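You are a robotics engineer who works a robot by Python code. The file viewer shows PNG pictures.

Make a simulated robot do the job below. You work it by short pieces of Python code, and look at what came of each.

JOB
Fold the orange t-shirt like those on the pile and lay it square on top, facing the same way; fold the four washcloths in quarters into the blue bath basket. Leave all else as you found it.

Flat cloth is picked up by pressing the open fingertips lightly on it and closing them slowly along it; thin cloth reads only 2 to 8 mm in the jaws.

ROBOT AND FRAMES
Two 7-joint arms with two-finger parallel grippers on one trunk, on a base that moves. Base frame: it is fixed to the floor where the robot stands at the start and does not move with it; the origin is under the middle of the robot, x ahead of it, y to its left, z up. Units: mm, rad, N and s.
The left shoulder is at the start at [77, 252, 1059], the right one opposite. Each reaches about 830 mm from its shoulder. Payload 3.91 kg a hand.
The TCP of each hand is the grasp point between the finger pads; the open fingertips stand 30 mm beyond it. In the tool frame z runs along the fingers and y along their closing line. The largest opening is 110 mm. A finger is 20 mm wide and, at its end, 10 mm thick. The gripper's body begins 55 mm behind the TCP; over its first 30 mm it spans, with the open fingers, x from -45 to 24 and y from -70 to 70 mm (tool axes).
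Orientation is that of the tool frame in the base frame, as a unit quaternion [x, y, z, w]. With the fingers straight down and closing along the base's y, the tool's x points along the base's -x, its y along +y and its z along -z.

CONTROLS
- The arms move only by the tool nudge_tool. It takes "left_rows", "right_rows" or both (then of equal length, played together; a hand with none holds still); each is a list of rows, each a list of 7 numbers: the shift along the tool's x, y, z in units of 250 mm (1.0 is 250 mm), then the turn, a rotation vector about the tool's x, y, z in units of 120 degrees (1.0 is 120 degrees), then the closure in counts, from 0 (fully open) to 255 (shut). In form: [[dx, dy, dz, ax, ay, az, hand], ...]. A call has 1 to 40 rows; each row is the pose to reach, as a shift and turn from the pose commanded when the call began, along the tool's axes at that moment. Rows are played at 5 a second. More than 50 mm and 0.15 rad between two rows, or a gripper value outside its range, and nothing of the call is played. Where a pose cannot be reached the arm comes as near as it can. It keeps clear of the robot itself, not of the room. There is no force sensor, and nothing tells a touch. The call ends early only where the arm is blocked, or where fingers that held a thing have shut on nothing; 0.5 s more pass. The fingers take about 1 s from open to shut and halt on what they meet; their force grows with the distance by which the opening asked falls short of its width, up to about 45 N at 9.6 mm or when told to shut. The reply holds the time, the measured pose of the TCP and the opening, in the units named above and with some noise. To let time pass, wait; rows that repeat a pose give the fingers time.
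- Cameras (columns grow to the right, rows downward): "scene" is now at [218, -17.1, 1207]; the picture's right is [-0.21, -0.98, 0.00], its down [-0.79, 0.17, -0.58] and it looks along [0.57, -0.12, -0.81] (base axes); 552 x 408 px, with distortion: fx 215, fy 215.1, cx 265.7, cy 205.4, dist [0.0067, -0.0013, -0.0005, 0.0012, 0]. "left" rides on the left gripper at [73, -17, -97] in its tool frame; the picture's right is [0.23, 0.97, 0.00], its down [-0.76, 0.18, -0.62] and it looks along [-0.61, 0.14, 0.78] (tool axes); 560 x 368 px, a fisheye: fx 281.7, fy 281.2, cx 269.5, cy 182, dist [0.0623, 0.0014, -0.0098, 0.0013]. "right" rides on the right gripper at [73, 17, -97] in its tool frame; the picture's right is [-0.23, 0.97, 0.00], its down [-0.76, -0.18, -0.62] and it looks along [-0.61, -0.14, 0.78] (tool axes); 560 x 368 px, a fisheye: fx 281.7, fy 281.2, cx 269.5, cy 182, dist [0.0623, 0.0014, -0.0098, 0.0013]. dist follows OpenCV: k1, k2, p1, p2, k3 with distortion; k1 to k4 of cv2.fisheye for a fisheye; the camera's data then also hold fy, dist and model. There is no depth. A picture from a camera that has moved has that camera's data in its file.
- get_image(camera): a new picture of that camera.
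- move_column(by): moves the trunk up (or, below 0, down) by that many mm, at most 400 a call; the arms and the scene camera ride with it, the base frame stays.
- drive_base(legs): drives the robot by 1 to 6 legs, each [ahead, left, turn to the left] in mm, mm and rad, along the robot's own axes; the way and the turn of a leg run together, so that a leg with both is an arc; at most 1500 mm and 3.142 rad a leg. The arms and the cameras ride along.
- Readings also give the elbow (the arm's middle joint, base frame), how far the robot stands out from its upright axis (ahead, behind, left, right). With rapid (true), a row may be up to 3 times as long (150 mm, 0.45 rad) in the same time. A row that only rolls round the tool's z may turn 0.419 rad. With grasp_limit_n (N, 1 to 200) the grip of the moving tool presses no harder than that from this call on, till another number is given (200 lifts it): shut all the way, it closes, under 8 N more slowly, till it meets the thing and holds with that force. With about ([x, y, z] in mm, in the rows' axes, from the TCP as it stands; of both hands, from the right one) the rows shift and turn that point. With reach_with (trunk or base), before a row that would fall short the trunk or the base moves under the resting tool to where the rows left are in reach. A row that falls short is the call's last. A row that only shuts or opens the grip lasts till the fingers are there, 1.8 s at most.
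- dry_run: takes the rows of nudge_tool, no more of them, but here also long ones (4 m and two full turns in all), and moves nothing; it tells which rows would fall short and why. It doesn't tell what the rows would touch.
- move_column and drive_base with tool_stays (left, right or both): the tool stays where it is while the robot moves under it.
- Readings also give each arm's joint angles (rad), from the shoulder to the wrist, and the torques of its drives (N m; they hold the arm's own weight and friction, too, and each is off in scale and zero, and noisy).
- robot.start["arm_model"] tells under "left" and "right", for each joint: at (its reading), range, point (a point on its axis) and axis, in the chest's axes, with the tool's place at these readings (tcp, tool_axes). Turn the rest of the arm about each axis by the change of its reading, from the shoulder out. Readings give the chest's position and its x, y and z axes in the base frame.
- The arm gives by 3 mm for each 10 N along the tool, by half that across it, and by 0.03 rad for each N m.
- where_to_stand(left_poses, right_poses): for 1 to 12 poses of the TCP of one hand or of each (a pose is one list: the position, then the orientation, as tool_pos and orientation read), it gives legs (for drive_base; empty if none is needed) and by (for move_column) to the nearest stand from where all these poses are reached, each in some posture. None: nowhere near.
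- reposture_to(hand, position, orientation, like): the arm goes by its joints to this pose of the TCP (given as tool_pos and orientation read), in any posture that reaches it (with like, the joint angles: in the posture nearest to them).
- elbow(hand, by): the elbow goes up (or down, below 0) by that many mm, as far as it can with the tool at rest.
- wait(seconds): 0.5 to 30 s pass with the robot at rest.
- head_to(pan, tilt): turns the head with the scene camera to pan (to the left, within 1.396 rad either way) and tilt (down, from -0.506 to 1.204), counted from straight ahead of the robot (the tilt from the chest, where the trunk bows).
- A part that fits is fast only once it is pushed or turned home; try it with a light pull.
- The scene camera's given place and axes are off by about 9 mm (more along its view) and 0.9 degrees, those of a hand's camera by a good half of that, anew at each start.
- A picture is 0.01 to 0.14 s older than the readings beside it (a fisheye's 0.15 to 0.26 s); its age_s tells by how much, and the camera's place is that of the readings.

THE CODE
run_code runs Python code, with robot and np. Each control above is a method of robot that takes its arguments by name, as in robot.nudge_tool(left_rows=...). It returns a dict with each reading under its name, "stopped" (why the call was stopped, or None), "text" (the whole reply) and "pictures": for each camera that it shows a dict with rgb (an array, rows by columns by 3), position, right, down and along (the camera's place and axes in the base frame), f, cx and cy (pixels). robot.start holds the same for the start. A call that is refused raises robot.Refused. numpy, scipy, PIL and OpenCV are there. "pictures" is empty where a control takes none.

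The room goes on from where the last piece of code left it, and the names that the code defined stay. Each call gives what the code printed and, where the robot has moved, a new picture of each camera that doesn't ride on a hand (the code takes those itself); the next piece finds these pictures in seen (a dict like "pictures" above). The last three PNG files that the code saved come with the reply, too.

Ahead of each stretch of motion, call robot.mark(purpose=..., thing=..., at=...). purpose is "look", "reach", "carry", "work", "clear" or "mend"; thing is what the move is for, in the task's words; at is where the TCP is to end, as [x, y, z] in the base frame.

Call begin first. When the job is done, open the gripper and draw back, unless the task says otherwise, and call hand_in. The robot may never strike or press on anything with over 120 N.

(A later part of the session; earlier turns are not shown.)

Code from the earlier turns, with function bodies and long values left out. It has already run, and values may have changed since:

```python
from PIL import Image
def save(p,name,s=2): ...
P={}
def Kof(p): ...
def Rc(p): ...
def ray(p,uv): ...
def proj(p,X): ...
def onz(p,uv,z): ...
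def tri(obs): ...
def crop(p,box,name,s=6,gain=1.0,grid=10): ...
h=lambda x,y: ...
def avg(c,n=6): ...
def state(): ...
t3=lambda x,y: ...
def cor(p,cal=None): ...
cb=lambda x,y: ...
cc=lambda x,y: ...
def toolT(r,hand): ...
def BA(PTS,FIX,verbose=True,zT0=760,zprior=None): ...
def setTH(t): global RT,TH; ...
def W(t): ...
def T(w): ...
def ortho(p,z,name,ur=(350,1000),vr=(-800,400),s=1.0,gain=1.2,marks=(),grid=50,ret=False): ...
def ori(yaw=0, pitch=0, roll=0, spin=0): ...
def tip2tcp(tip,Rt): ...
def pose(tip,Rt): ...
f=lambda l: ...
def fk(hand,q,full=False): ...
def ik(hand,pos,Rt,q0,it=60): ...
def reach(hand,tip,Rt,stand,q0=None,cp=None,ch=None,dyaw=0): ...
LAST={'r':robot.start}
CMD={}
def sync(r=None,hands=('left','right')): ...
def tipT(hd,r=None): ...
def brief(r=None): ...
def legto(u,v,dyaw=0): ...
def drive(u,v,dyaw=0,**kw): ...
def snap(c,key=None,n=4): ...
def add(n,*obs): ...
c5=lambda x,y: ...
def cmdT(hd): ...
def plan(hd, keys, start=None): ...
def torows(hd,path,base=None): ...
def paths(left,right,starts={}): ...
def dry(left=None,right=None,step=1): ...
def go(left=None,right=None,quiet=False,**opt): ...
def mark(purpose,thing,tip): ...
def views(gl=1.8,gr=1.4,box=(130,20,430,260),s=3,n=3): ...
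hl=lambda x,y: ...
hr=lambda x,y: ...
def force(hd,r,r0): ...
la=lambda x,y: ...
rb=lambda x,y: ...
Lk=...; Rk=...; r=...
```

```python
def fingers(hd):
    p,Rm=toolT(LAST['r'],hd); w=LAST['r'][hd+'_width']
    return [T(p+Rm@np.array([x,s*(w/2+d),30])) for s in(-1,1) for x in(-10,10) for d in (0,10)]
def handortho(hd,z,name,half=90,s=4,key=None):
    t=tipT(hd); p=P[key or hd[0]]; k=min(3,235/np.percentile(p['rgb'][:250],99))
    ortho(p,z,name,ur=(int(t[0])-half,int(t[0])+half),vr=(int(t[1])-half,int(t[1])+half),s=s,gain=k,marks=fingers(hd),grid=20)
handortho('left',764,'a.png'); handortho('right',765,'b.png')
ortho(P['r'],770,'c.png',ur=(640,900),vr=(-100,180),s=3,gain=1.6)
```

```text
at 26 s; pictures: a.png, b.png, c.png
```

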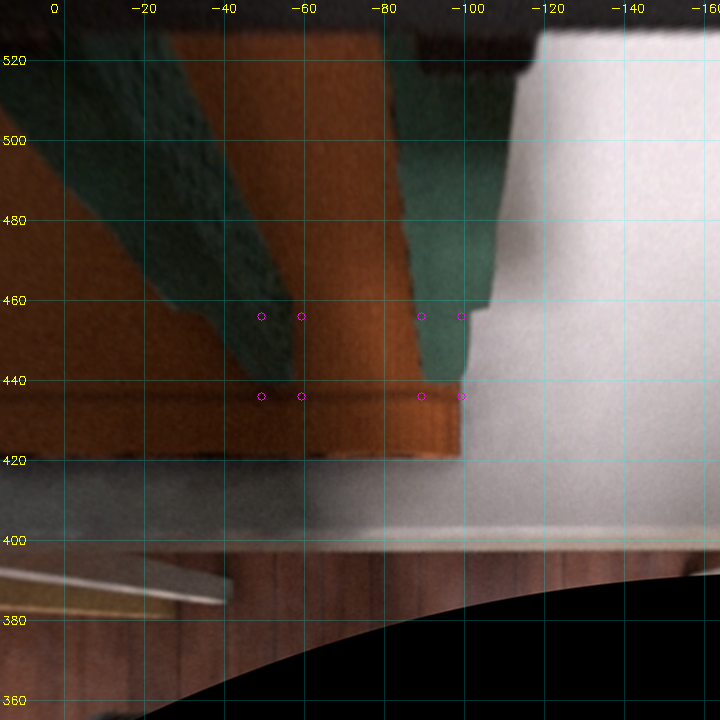

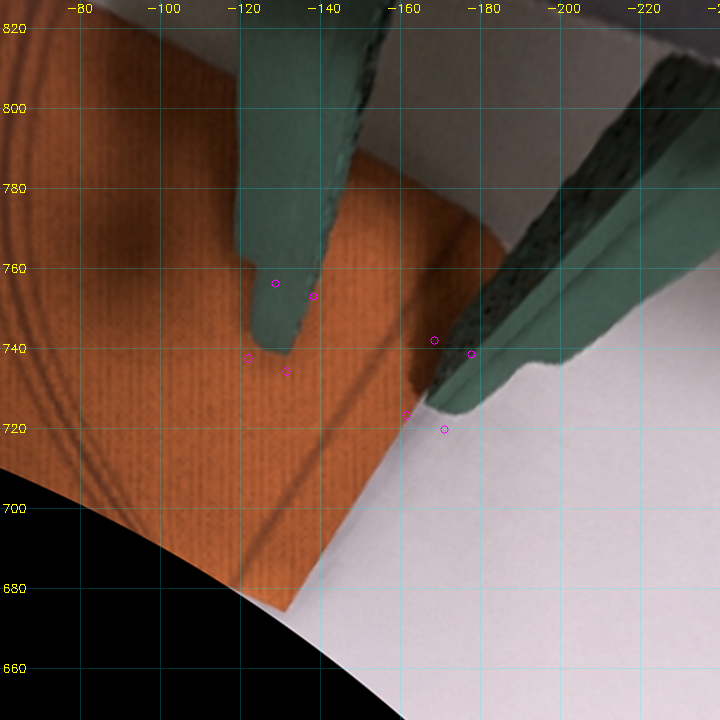

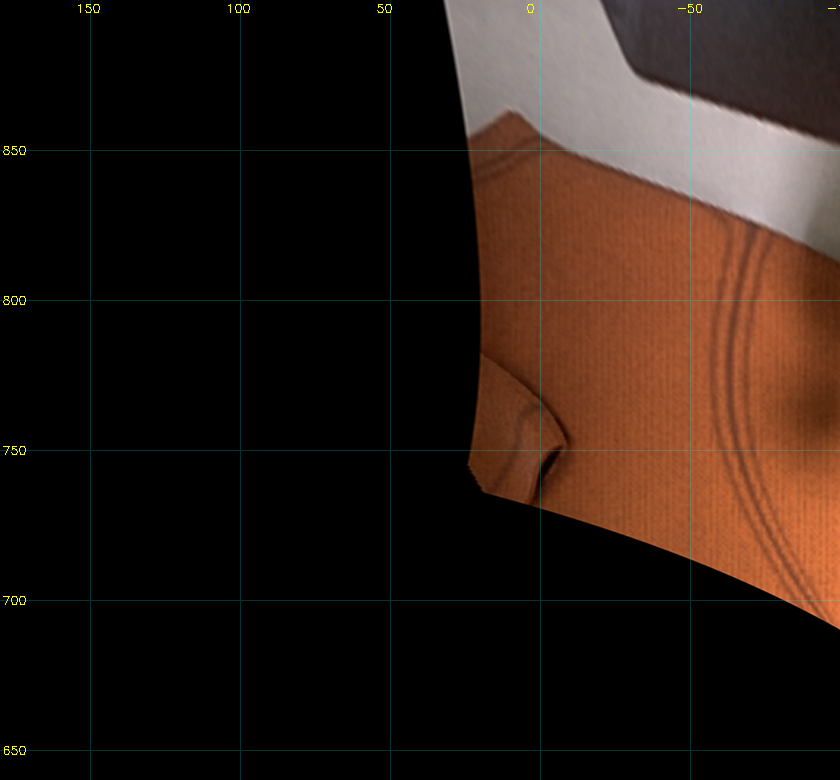

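```python
def give(hd): return tipT(hd)[2]-cmdT(hd)[0][2]
def touch(tg,want=1.6,step=2.5,maxn=4):
    # tg: {hand: tip}; lower till each hand gives by about 'want' mm
    go(*[[(2,tg[hd],None,None)] if hd in tg else None for hd in('left','right')],quiet=True)
    for i in range(maxn):
        g={hd:give(hd) for hd in tg}; print('give',{k:round(v,1) for k,v in g.items()},{hd:round(tipT(hd)[2],1) for hd in tg})
        todo={hd:[(1,cmdT(hd)[0]-[0,0,step],None,None)] for hd in tg if g[hd]<want}
        if not todo: break
        go(todo.get('left'),todo.get('right'),quiet=True)
touch({'left':(441,-79,761),'right':(741,-146,763.5)})
brief()
```

```text
give {'left': np.float64(3.2), 'right': np.float64(0.7)} {'left': np.float64(764.2), 'right': np.float64(764.2)}
give {'left': np.float64(3.2), 'right': np.float64(2.8)} {'left': np.float64(764.2), 'right': np.float64(763.8)}
t 28.3 stopped None base [151.3  63.6] -0.008 chest [ 210.8   60.2 1069.5]
  left tip [441.7 -78.7 764.2] z-ax [0.01, 0.01, -1.0] w 30.1 meas-cmd [0.5 0.1 3.2] q [2.0, -0.22, -1.71, 1.77, -1.72, 1.5, -1.12] tau [12.2, -2.0, 6.2, 2.5, 0.3, -0.6, 0.0]
  right tip [ 741.3 -145.4  763.8] z-ax [0.0, -0.0, -1.0] w 28.0 meas-cmd [0.2 0.7 2.8] q [2.08, 0.58, -1.7, 1.43, 1.54, -1.4, 1.2] tau [18.7, 0.2, 6.2, -0.2, 0.0, 0.2, 0.1]
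at 28 s; pictures: scene
```

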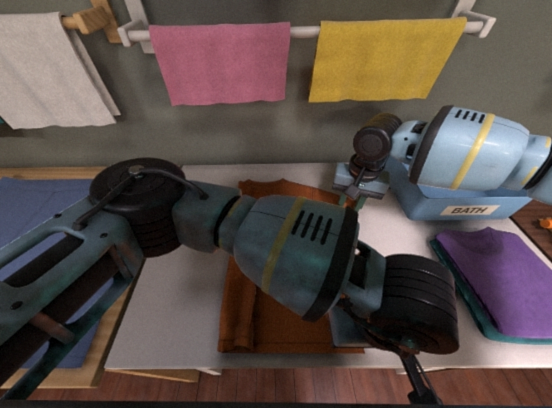

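```python
def pinch(hd,shift,n=5,lead=1,dz=0.5):
    tip,Rt,w=cmdT(hd); ks=[]; shift=np.array(shift,float)
    for i in range(1,n+lead+1):
        ks.append((1,tip+shift*min(1,i/n)+[0,0,dz],None,w*(1-min(1,max(0,i-lead)/n))))
    return ks+[(1,None,None,None)]
mark('work','orange t-shirt: fold right side in',(748,83,784))
Lk=pinch('left',(0,14,0))+[(2,(441,-58,777),None,None)]
Rk=pinch('right',(4.8,13,0))+[(2,(747,-124,785),None,None)]
go(Lk,Rk); views()
```

```text
t 31.1 stopped None base [151.2  63.7] -0.008 chest [ 211.3   59.9 1069.4]
  left tip [441.8 -58.1 777.3] z-ax [0.0, 0.0, -1.0] w 3.5 meas-cmd [ 0.7 -0.1  0.3] q [2.03, -0.15, -1.68, 1.86, -1.71, 1.51, -1.11] tau [14.4, -0.7, 8.1, 2.7, 0.1, -0.1, 0.1]
  right tip [ 747.1 -124.2  785.1] z-ax [0.0, -0.0, -1.0] w 3.1 meas-cmd [ 0.  -0.1  0.1] q [2.1, 0.53, -1.67, 1.41, 1.55, -1.44, 1.22] tau [21.1, -0.1, 7.6, -0.5, -0.0, 0.1, 0.1]
at 31 s; pictures: scene, hands.png, scene2.png
```

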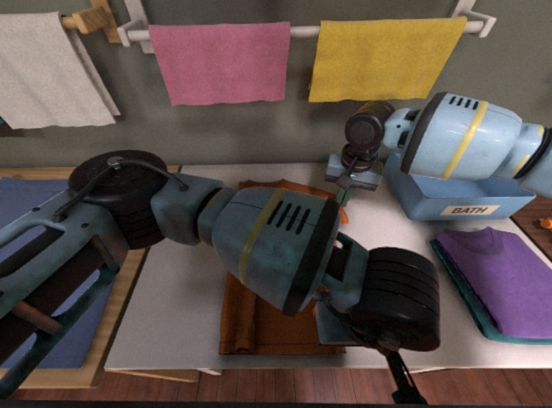

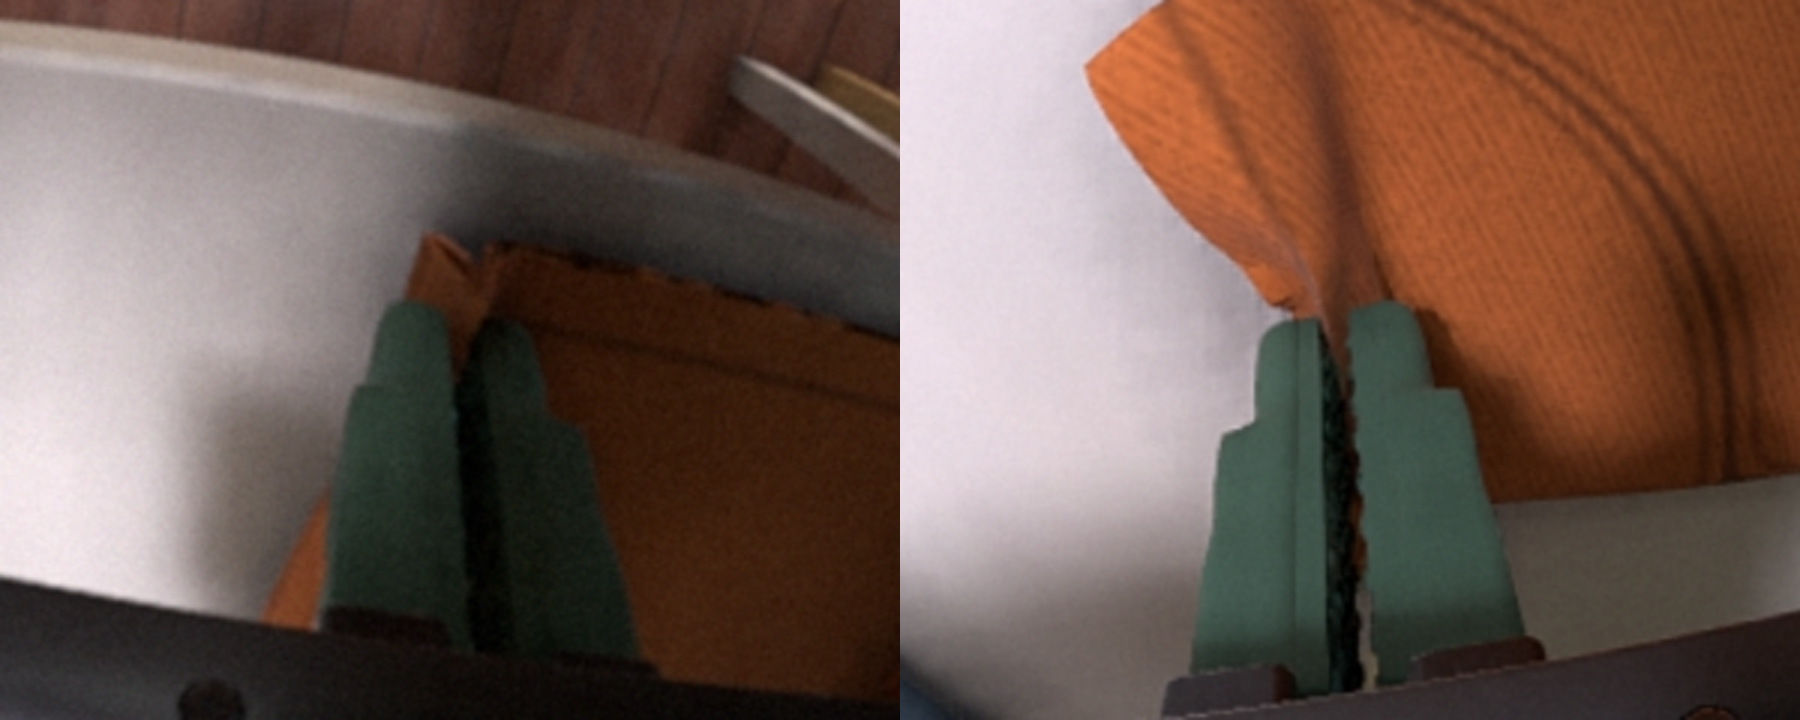

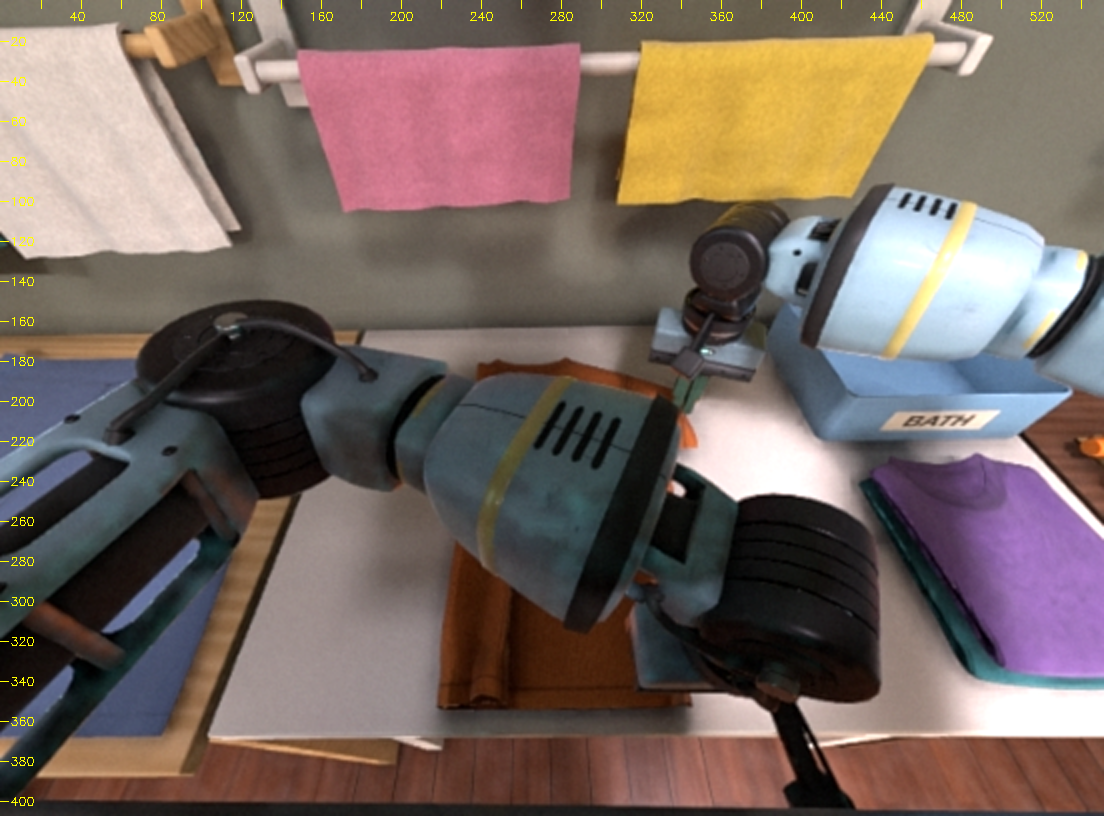

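```python
Lf=[(3,(441,-42,791),ori(roll=-10),0),(3,(441,-24,796),ori(roll=-22),0),(3,(441,-7,790),ori(roll=-35),0),(3,(441,5,780),ori(roll=-45),0)]
for ro,pi in [(32,12),(28,12),(24,12),(18,10)]:
    Rf=[(3,(746,-88,835),ori(roll=-ro*.2,pitch=pi*.2,spin=-14),0),(3,(744,-17,862),ori(roll=-ro*.5,pitch=pi*.5,spin=-4),0),(3,(742,50,835),ori(roll=-ro*.8,pitch=pi*.8,spin=6),0),(3,(740,83,785),ori(roll=-ro,pitch=pi,spin=12),0)]
    r=dry(Lf,Rf)
    if 'every row' in r['text']:
        print(ro,pi); go(Lf,Rf); views(box=(80,0,480,280),s=2); ortho(P['s'],768,'a.png',ur=(380,950),vr=(-250,300),s=1.8,gain=2); break
```

```text
left 12 rows, max step [10.471, 0.078]
right 12 rows, max step [29.073, 0.093]
right hand would fall short: row 12 (row 12: the arm would meet the robot's body; short by 12.0 mm and 0.035 rad; no clear posture reaches the last pose from here; it does with the base 71.0 mm ahead and 71.0 to the left; it does with the tool turned by [0.262, 0.017, 0.017] rad about the base axes; with reach_with the robot looks for a place from which the rows are in reach)
left 12 rows, max step [10.471, 0.078]
right 12 rows, max step [28.906, 0.088]
every row is in reach
28 12
t 34.3 stopped None base [151.3  63.6] -0.008 chest [ 211.1   60.1 1069.8]
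  left tip [440.8   5.1 780.2] z-ax [0.0, -0.71, -0.71] w 3.4 meas-cmd [-0.3  0.1  0.3] q [1.72, 0.56, -1.68, 2.41, -2.32, 0.87, -1.19] tau [12.5, 0.2, 6.2, 5.0, -0.2, -0.8, 0.1]
  right tip [739.9  82.9 784.8] z-ax [0.21, -0.46, -0.86] w 2.9 meas-cmd [-0.3 -0.1 -0.2] q [2.1, -0.27, -1.84, 0.88, 1.31, -1.7, 0.89] tau [20.4, -0.2, 5.1, -1.4, -0.4, -0.2, 0.0]
at 34 s; pictures: scene, hands.png, scene2.png, a.png
```

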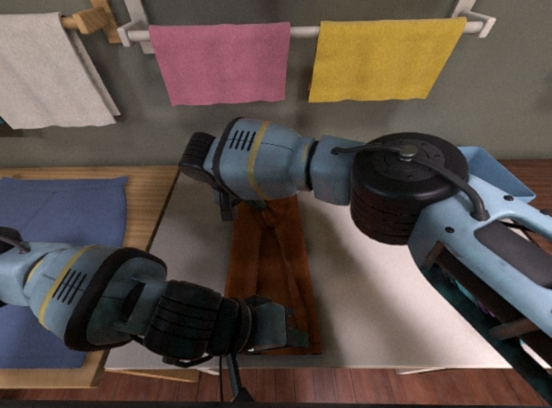

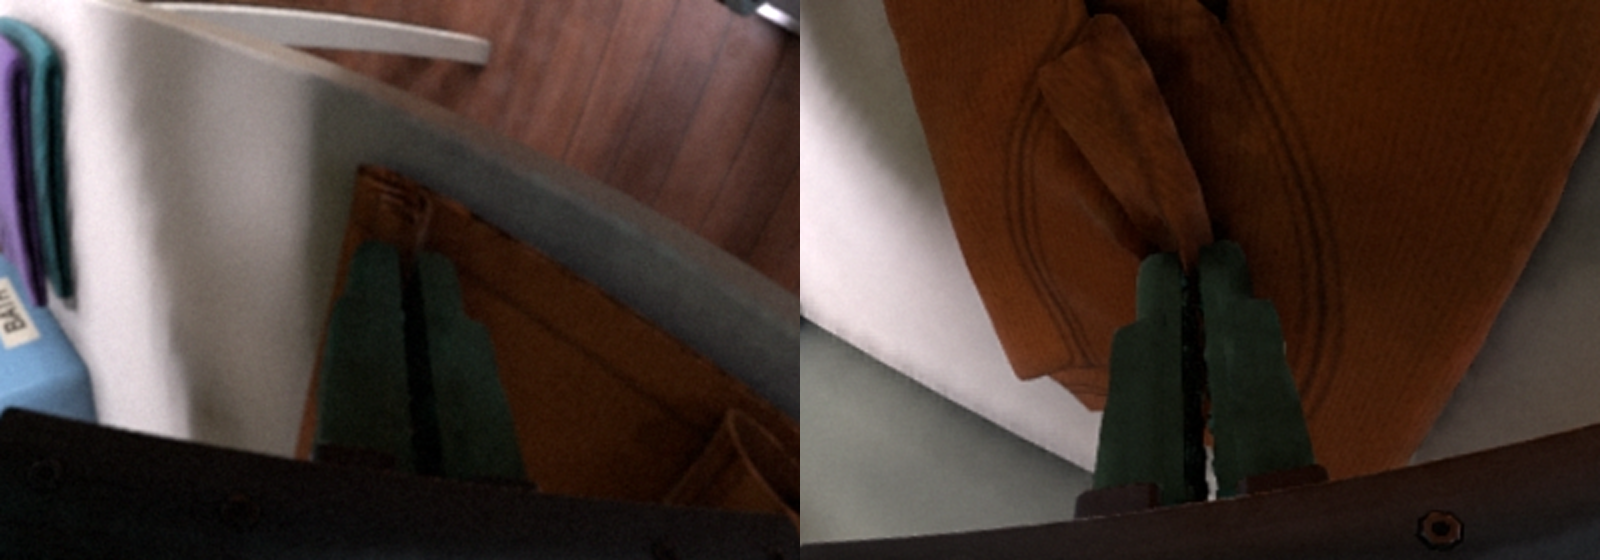

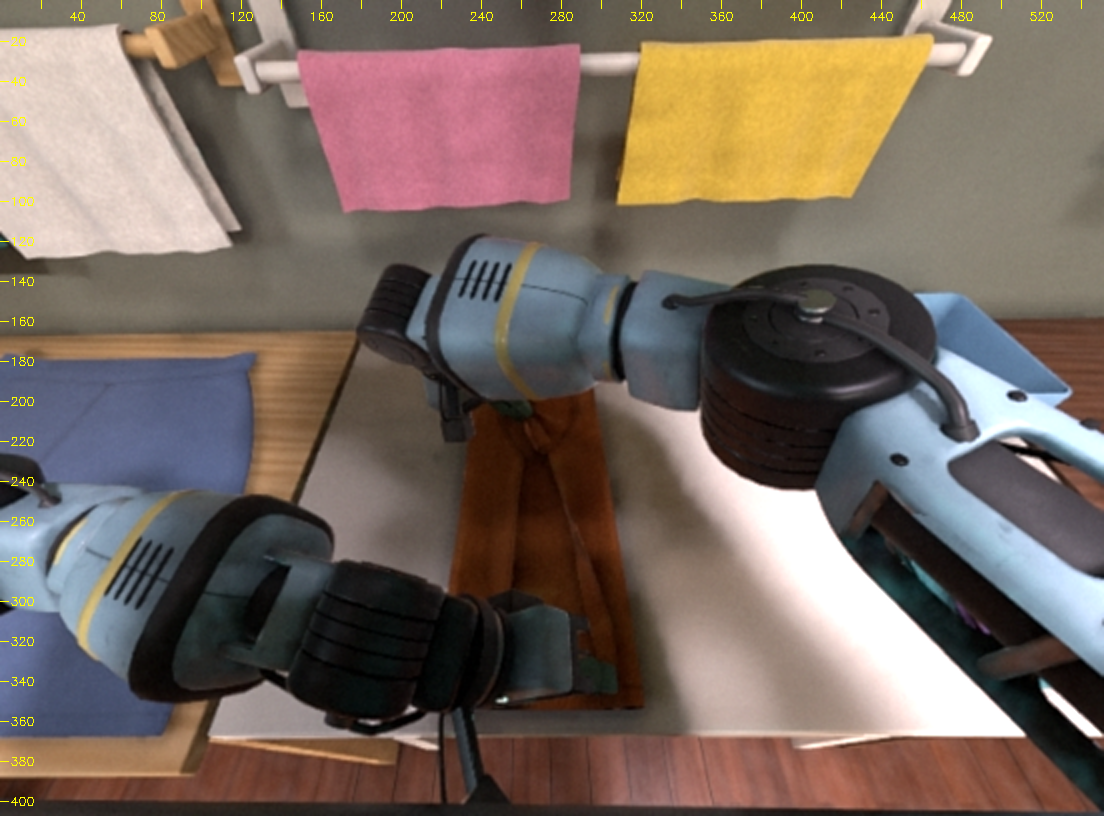

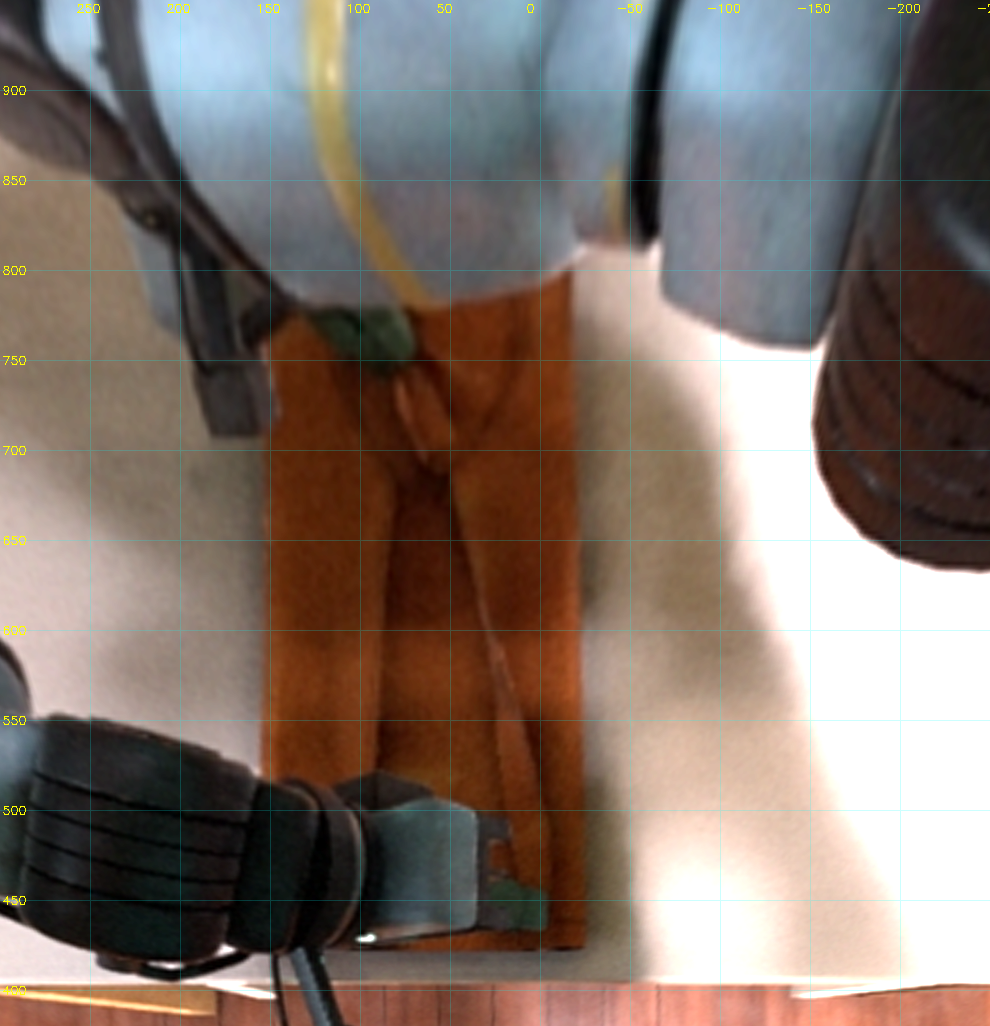

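```python
mark('work','orange t-shirt: let go and smooth right sleeve',(715,150,778))
Lk=[(2,(441,12,780),None,0),(2,(441,14,783),ori(roll=-38),20),(3,(441,48,785),ori(roll=-24),22),(3,(445,80,830),ori(roll=-14,spin=-15),30),(9,(450,175,850),ori(roll=-12,spin=-90),36)]
Rk=[(2,(738,84,783),ori(roll=-18,pitch=12,spin=12),22),(2,(734,92,777.5),ori(roll=-8,pitch=12,spin=15),None),(4,(716,146,777),ori(roll=0,pitch=12,spin=18),None),(2,(705,150,815),ori(roll=4,pitch=10,spin=22),26),(9,(520,-50,860),ori(roll=12,spin=90),36)]
r=dry(Lk,Rk)
```

```text
left 19 rows, max step [22.877, 0.195]
right 19 rows, max step [44.151, 0.182]
left hand would fall short: row 15, 16, 17, 18, 19 (row 15: joint 4 at its end (1 is at the shoulder); short by 11.0 mm and 0.14 rad; the last pose is in reach with the trunk moved by 100.0 mm; with reach_with the robot looks for a place from which the rows are in reach)
at 34 s; pictures: scene
```

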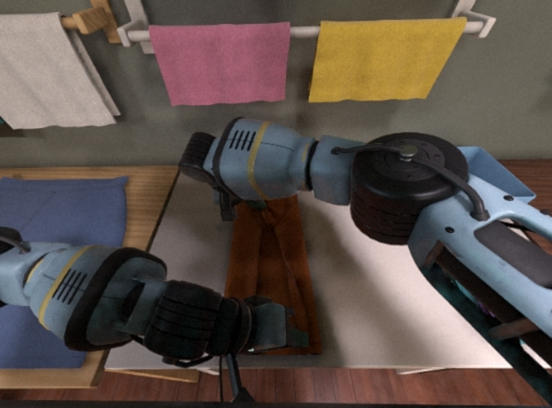

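```python
Lk=[(2,(441,12,780),None,0),(2,(441,14,783),ori(roll=-38),20),(3,(441,48,785),ori(roll=-24),22),(4,(450,80,825),ori(roll=-14,spin=-15),30),(7,(462,135,835),ori(roll=-12,spin=-55),36)]
Rk=[(2,(738,84,783),ori(roll=-18,pitch=12,spin=12),22),(2,(734,92,777.5),ori(roll=-8,pitch=12,spin=15),None),(4,(716,146,777),ori(roll=0,pitch=12,spin=18),None),(2,(705,150,815),ori(roll=4,pitch=10,spin=22),26),(8,(560,-60,860),ori(roll=10,spin=60),36)]
r=dry(Lk,Rk)
if 'every row' in r['text']:
    go(Lk,Rk); views(box=(0,0,560,280),s=1.5); ortho(P['s'],768,'a.png',ur=(380,950),vr=(-250,300),s=1.8,gain=2)
```

```text
left 18 rows, max step [15.284, 0.133]
right 18 rows, max step [46.563, 0.116]
every row is in reach
t 38.5 stopped None base [151.2  63.7] -0.008 chest [ 211.1   60.  1070.8]
  left tip [461.6 134.9 835.2] z-ax [-0.0, -0.21, -0.98] w 34.2 meas-cmd [-0.3 -0.1  0.2] q [2.19, 0.64, -1.66, 2.48, -1.65, 1.3, -2.25] tau [14.3, -0.1, 6.4, 1.2, 0.0, -0.2, -0.0]
  right tip [559.8 -60.6 860.4] z-ax [0.0, 0.17, -0.98] w 36.8 meas-cmd [-0.2 -0.6  0.4] q [2.09, 0.75, -1.46, 2.2, 1.61, -1.48, 0.39] tau [16.2, -0.1, 6.8, -0.6, 0.1, 0.1, 0.2]
at 38 s; pictures: scene, hands.png, scene2.png, a.png
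```

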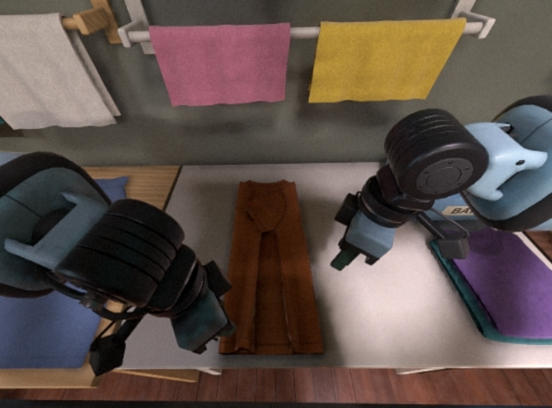

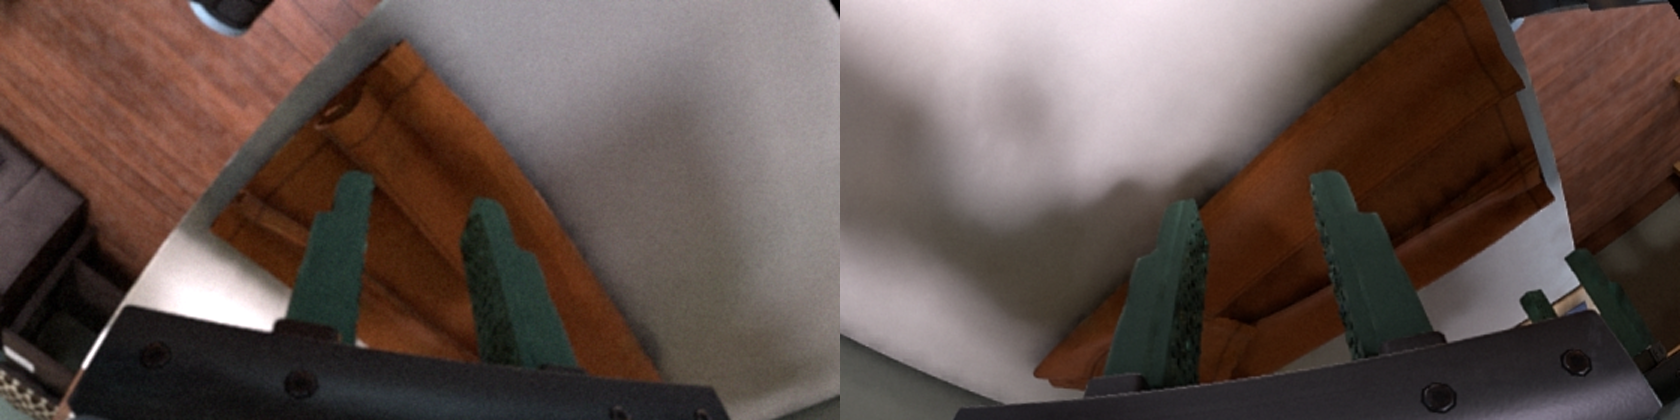

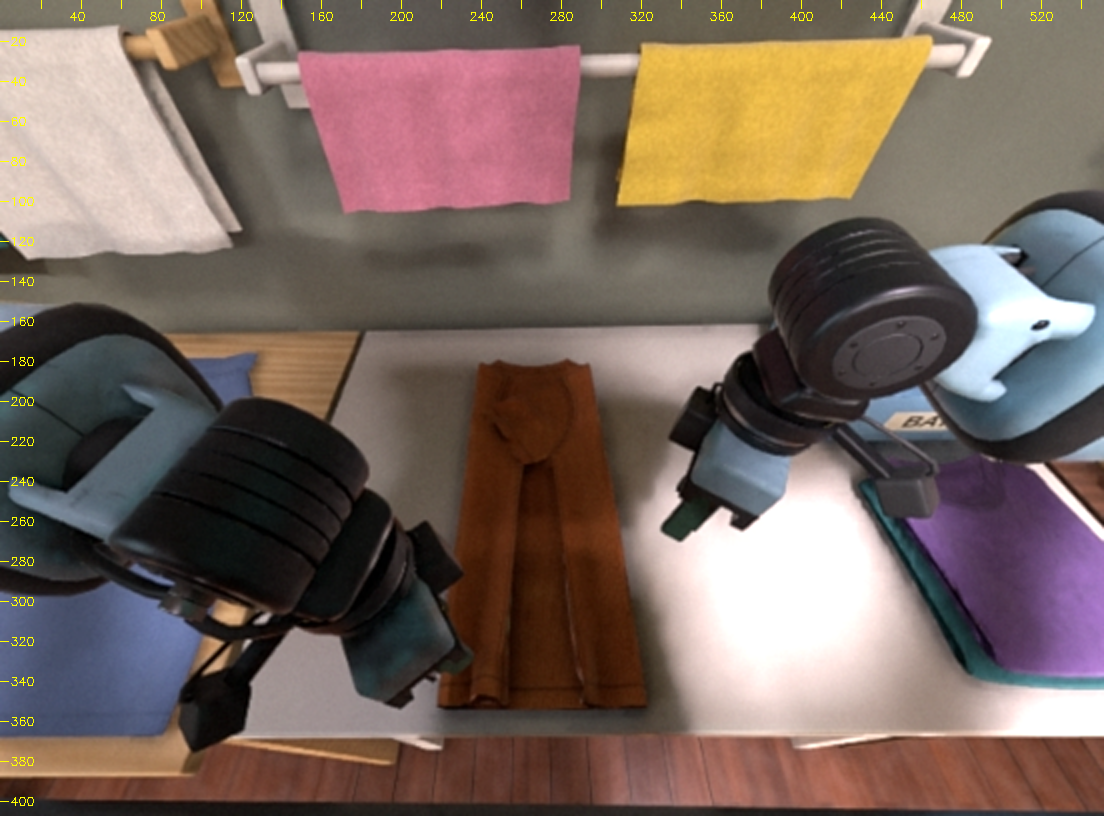

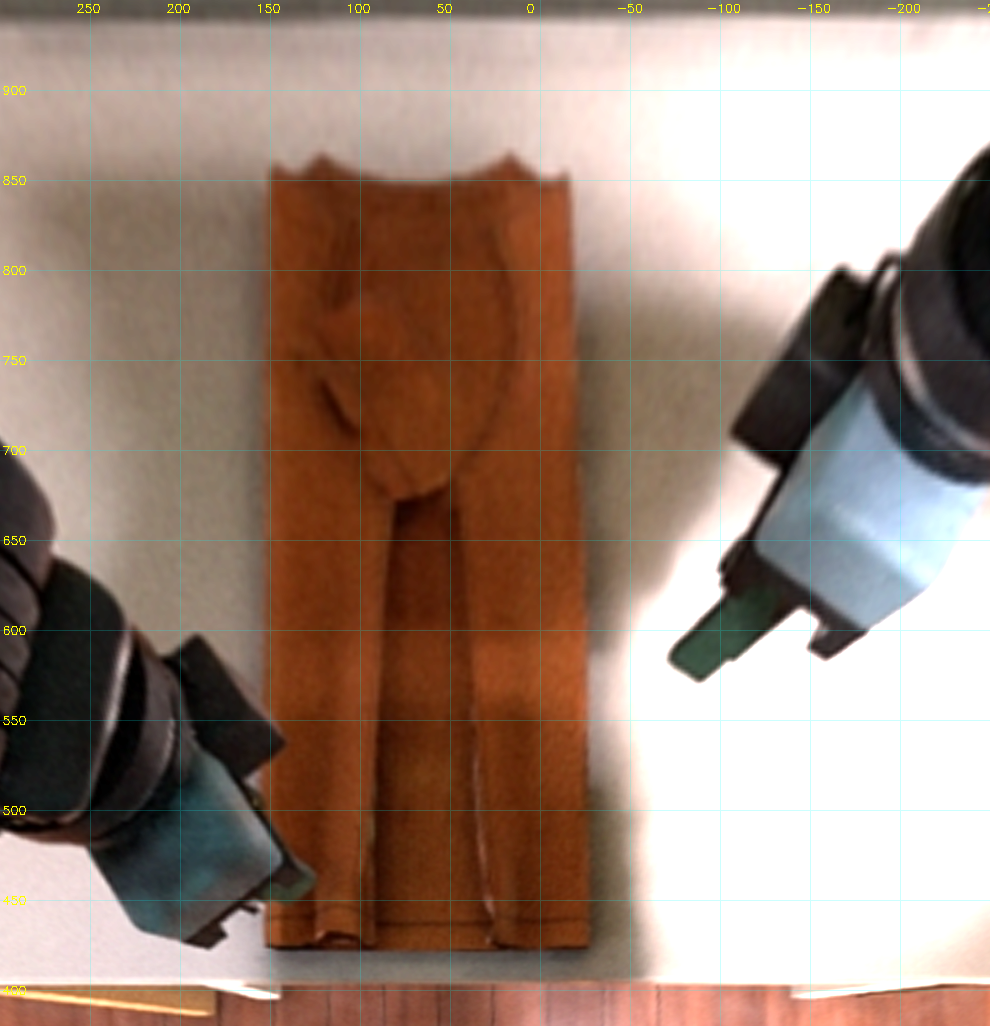

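```python
mark('reach','orange t-shirt (hem)',(445,124,776))
Lk=[(7,(445,126,779),ori(roll=-11,spin=-90),38)]
Rk=[(7,(445,0,779),ori(roll=11,spin=90),38)]
r=dry(Lk,Rk)
if 'every row' in r['text']:
    go(Lk,Rk); views(); handortho('left',766,'a.png'); handortho('right',765,'b.png'); 
    Image.fromarray(np.hstack([np.array(Image.open('a.png')),np.array(Image.open('b.png'))])).save('b.png'); import os; os.remove('a.png')
```

```text
left 7 rows, max step [12.598, 0.13]
right 7 rows, max step [32.514, 0.111]
every row is in reach
t 40.3 stopped None base [151.3  63.6] -0.008 chest [ 211.2   60.  1070.7]
  left tip [444.9 125.8 779. ] z-ax [-0.0, -0.19, -0.98] w 37.1 meas-cmd [ 0.  -0.2 -0. ] q [2.11, 0.56, -1.81, 2.47, -1.86, 1.25, -2.76] tau [14.3, 1.0, 6.3, 2.7, 0.1, -0.3, 0.1]
  right tip [444.4  -0.  778.9] z-ax [-0.0, 0.19, -0.98] w 36.8 meas-cmd [-0.6 -0.  -0. ] q [1.93, 0.55, -1.65, 2.46, 1.25, -1.41, 0.34] tau [13.6, -0.1, 5.7, 1.0, -0.1, 0.2, 0.1]
at 40 s; pictures: scene, hands.png, scene2.png, b.png
```

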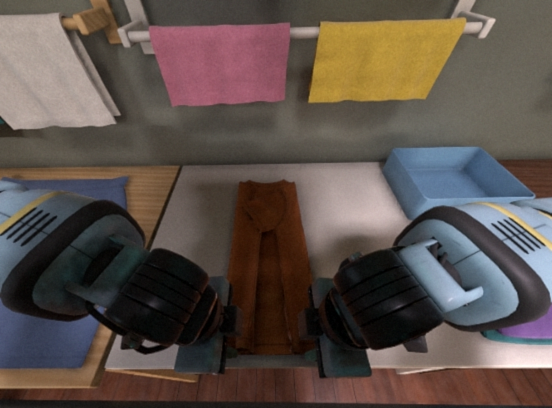

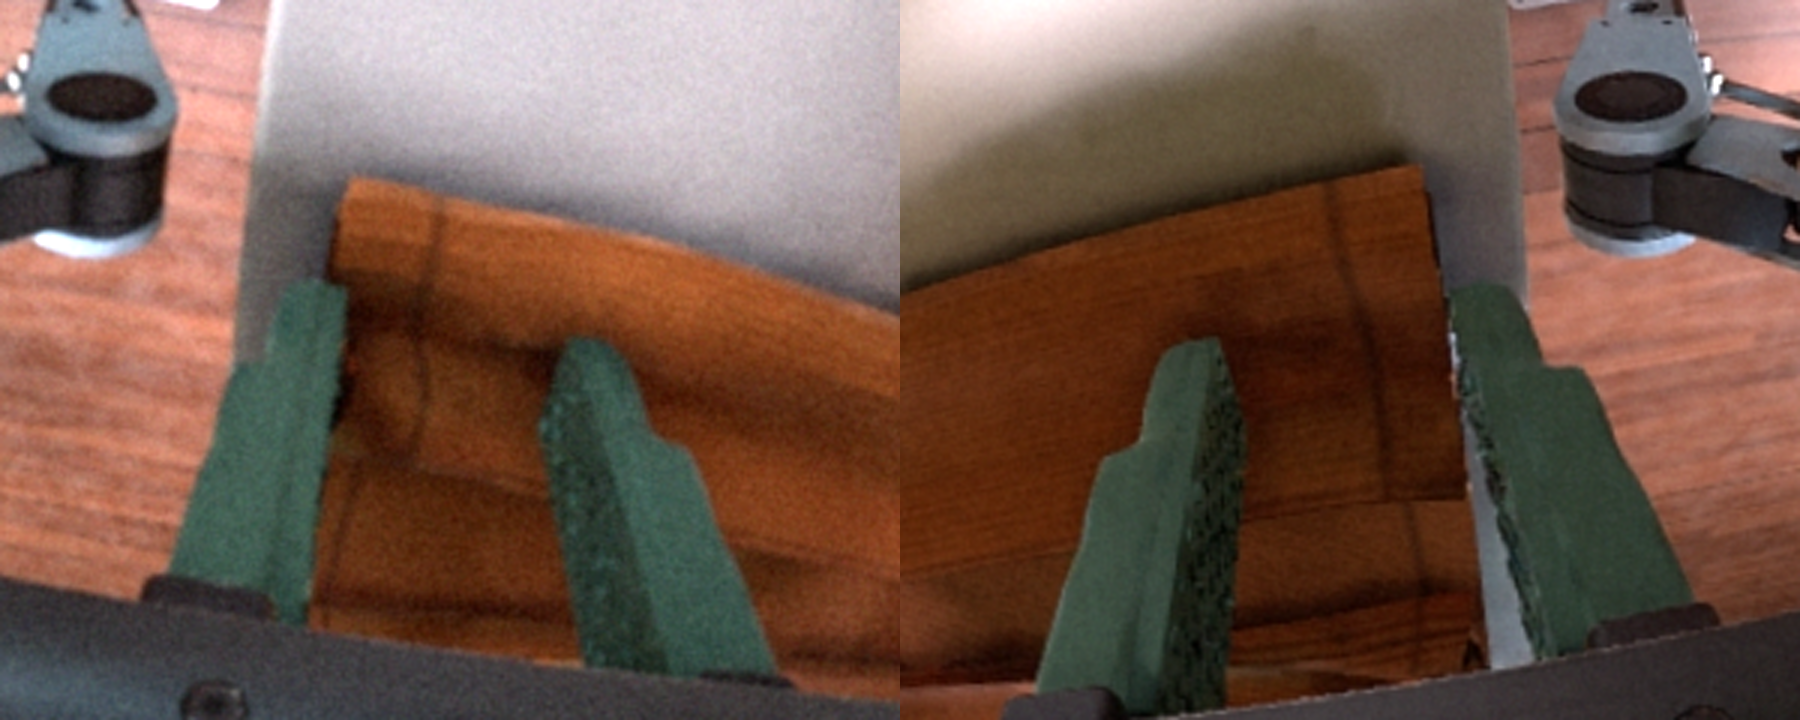

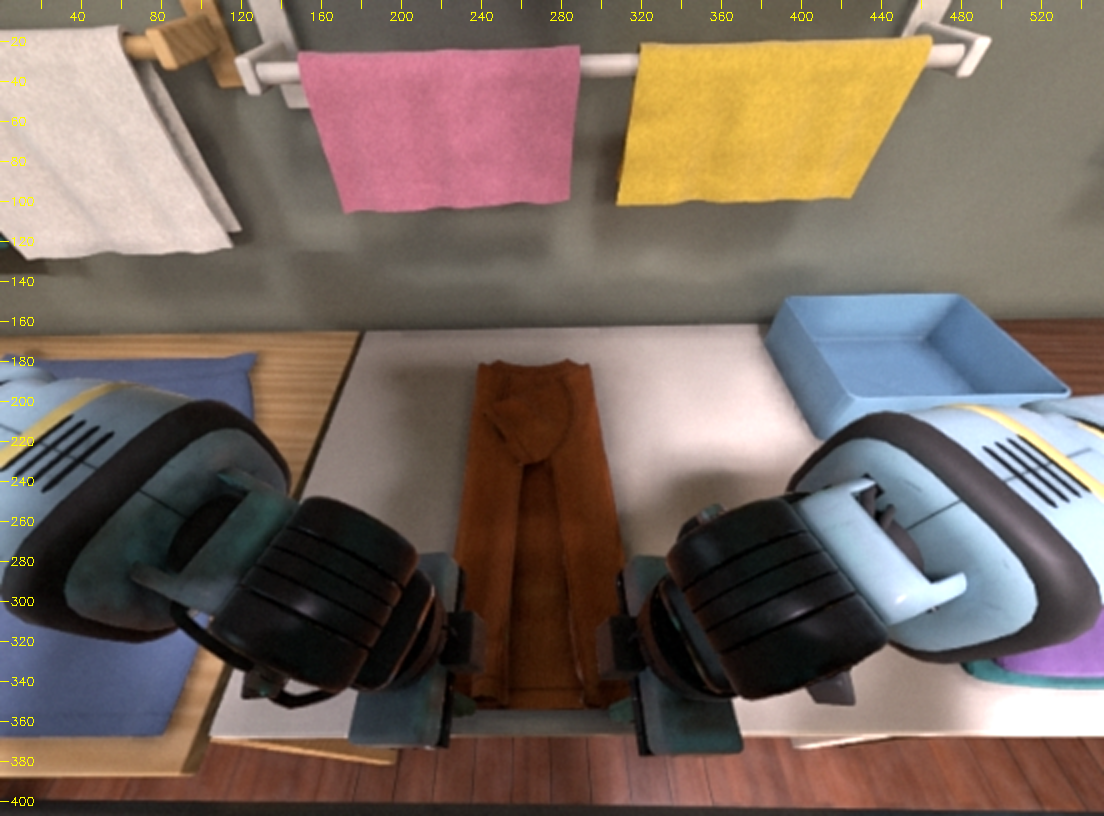

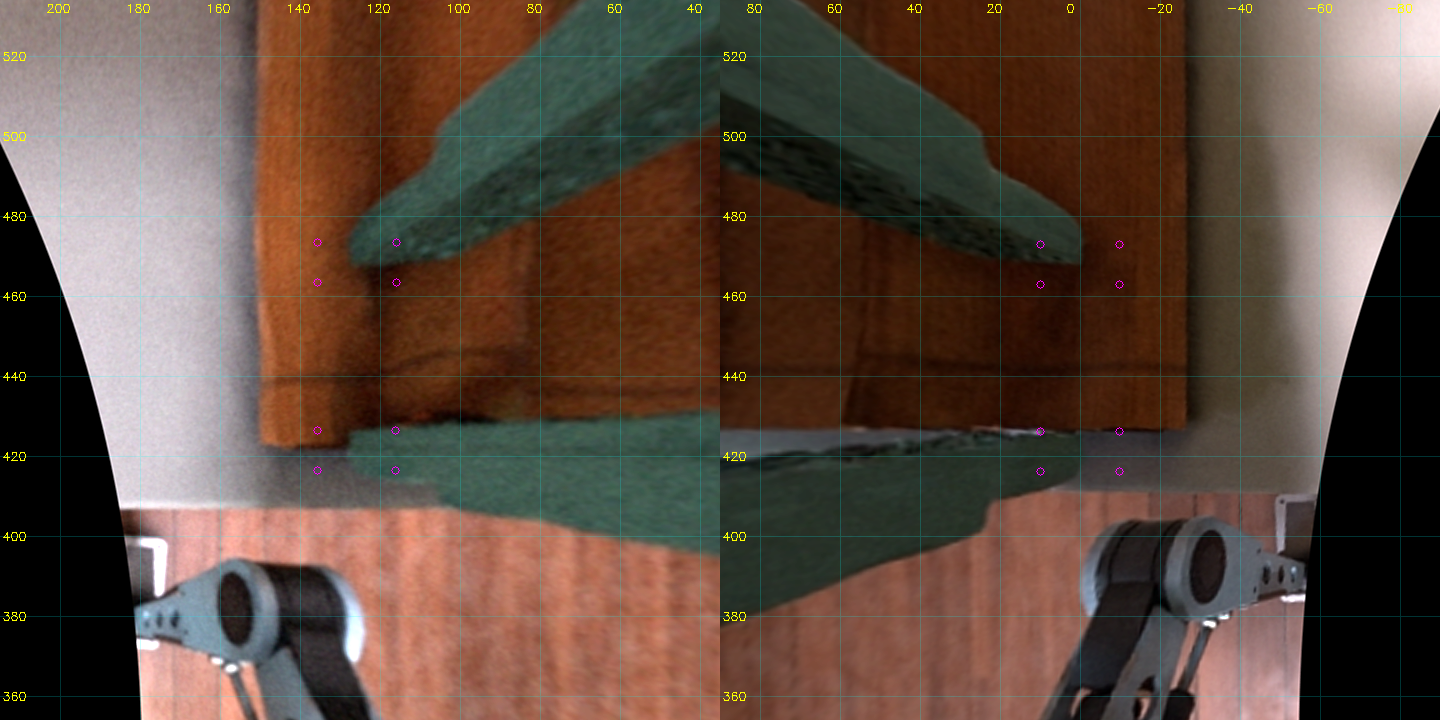

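```python
def halffold(v,u0,roll,spin,du=0):
    pts=[(3,(u0+16,815)),(4,(540+du,895)),(4,(640+du,925)),(4,(740+du,885)),(4,(796+du,796))]
    return [(n,(u,v,z),ori(roll=roll,spin=spin),None) for n,(u,z) in pts]
Rk=[(3,(468,0,764),None,None)]+halffold(0,468,11,90,3)
dry([(3,(462,126,766),None,None)]+halffold(126,462,-11,-90),Rk)
sp=[(3,(447,128,795),ori(roll=-11,spin=-30),None),(3,(447,128,795),ori(roll=-11,spin=30),None),(3,(445,126,779),ori(roll=-11,spin=90),None)]
Lk=sp+[(3,(462,126,766),None,None)]+halffold(126,462,-11,90)
ps,n=paths(Lk,[(9,None,None,None)]+Rk)
print(robot.dry_run(left_rows=torows('left',ps['left'])[0],right_rows=torows('right',ps['right'])[0])['text'])
```

```text
left 22 rows, max step [34.822, 0.0]
right 22 rows, max step [34.822, 0.0]
left hand would fall short: row 9, 10, 11, 12, 13, 14, 15, 16, 17, 18, 19, 20, 21, 22 (row 9: joint 7 at its end (1 is at the shoulder); short by 12.0 mm and 0.0 rad; another posture of the arm reaches the last pose; with reach_with the robot looks for a place from which the rows are in reach)
every row is in reach
at 40 s; pictures: scene
```

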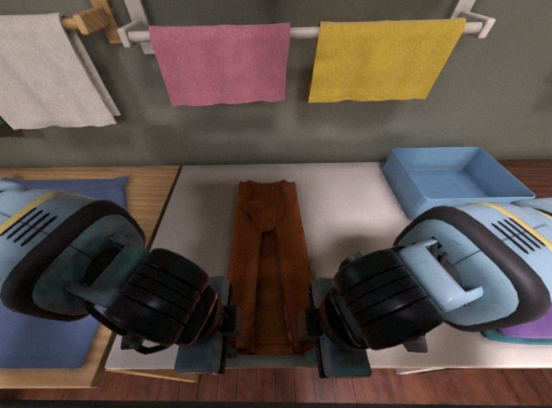

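```python
def go(left=None,right=None,quiet=False,check=True,**opt):
    ps,n=paths(left,right)
    for hd,v in ps.items():
        mx=torows(hd,v)[1]; assert (mx[0]<50 and mx[1]<0.15) or opt.get('rapid') or not check,(hd,mx)
    for i in range(0,n,40):
        kw={hd+'_rows':torows(hd,v[i:i+40])[0] for hd,v in ps.items()}
        r=robot.nudge_tool(**kw,**opt); LAST['r']=r
        for hd,v in ps.items():
            tip,Rt,w=v[i:i+40][-1]; CMD[hd]=(W(tip2tcp(tip,Rt)),RT@Rt,w)
        if r['stopped']:
            print('STOPPED',r['text']); sync(); break
    if not quiet: brief()
    return r
mark('reach','orange t-shirt (hem)',(446,126,766))
Lk=[(1,(446,128,793),None,None)]+[(1,None,ori(roll=-11,spin=-90+22.4*i),None) for i in range(1,9)]+[(2,(446,126,779),ori(roll=-11,spin=90),None)]
go(Lk,[(11,(450,0,779),None,None)],check=False)
sync()
views(); handortho('left',766,'a.png')
```

```text
t 42.8 stopped None base [151.3  63.6] -0.008 chest [ 211.5   59.9 1069.9]
  left tip [445.7 125.2 779.1] z-ax [0.0, -0.19, -0.98] w 37.1 meas-cmd [-0.3 -0.8  0.2] q [1.84, 0.58, -1.57, 2.47, -1.9, 1.48, 0.31] tau [13.4, 0.3, 6.1, 3.8, -0.1, -0.3, 0.0]
  right tip [449.5  -0.2 779. ] z-ax [0.0, 0.19, -0.98] w 36.8 meas-cmd [-0.6 -0.2 -0. ] q [1.93, 0.55, -1.64, 2.44, 1.26, -1.41, 0.32] tau [14.0, 0.6, 5.8, 1.4, -0.0, 0.3, 0.1]
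at 43 s; pictures: scene, hands.png, scene2.png, a.png
```

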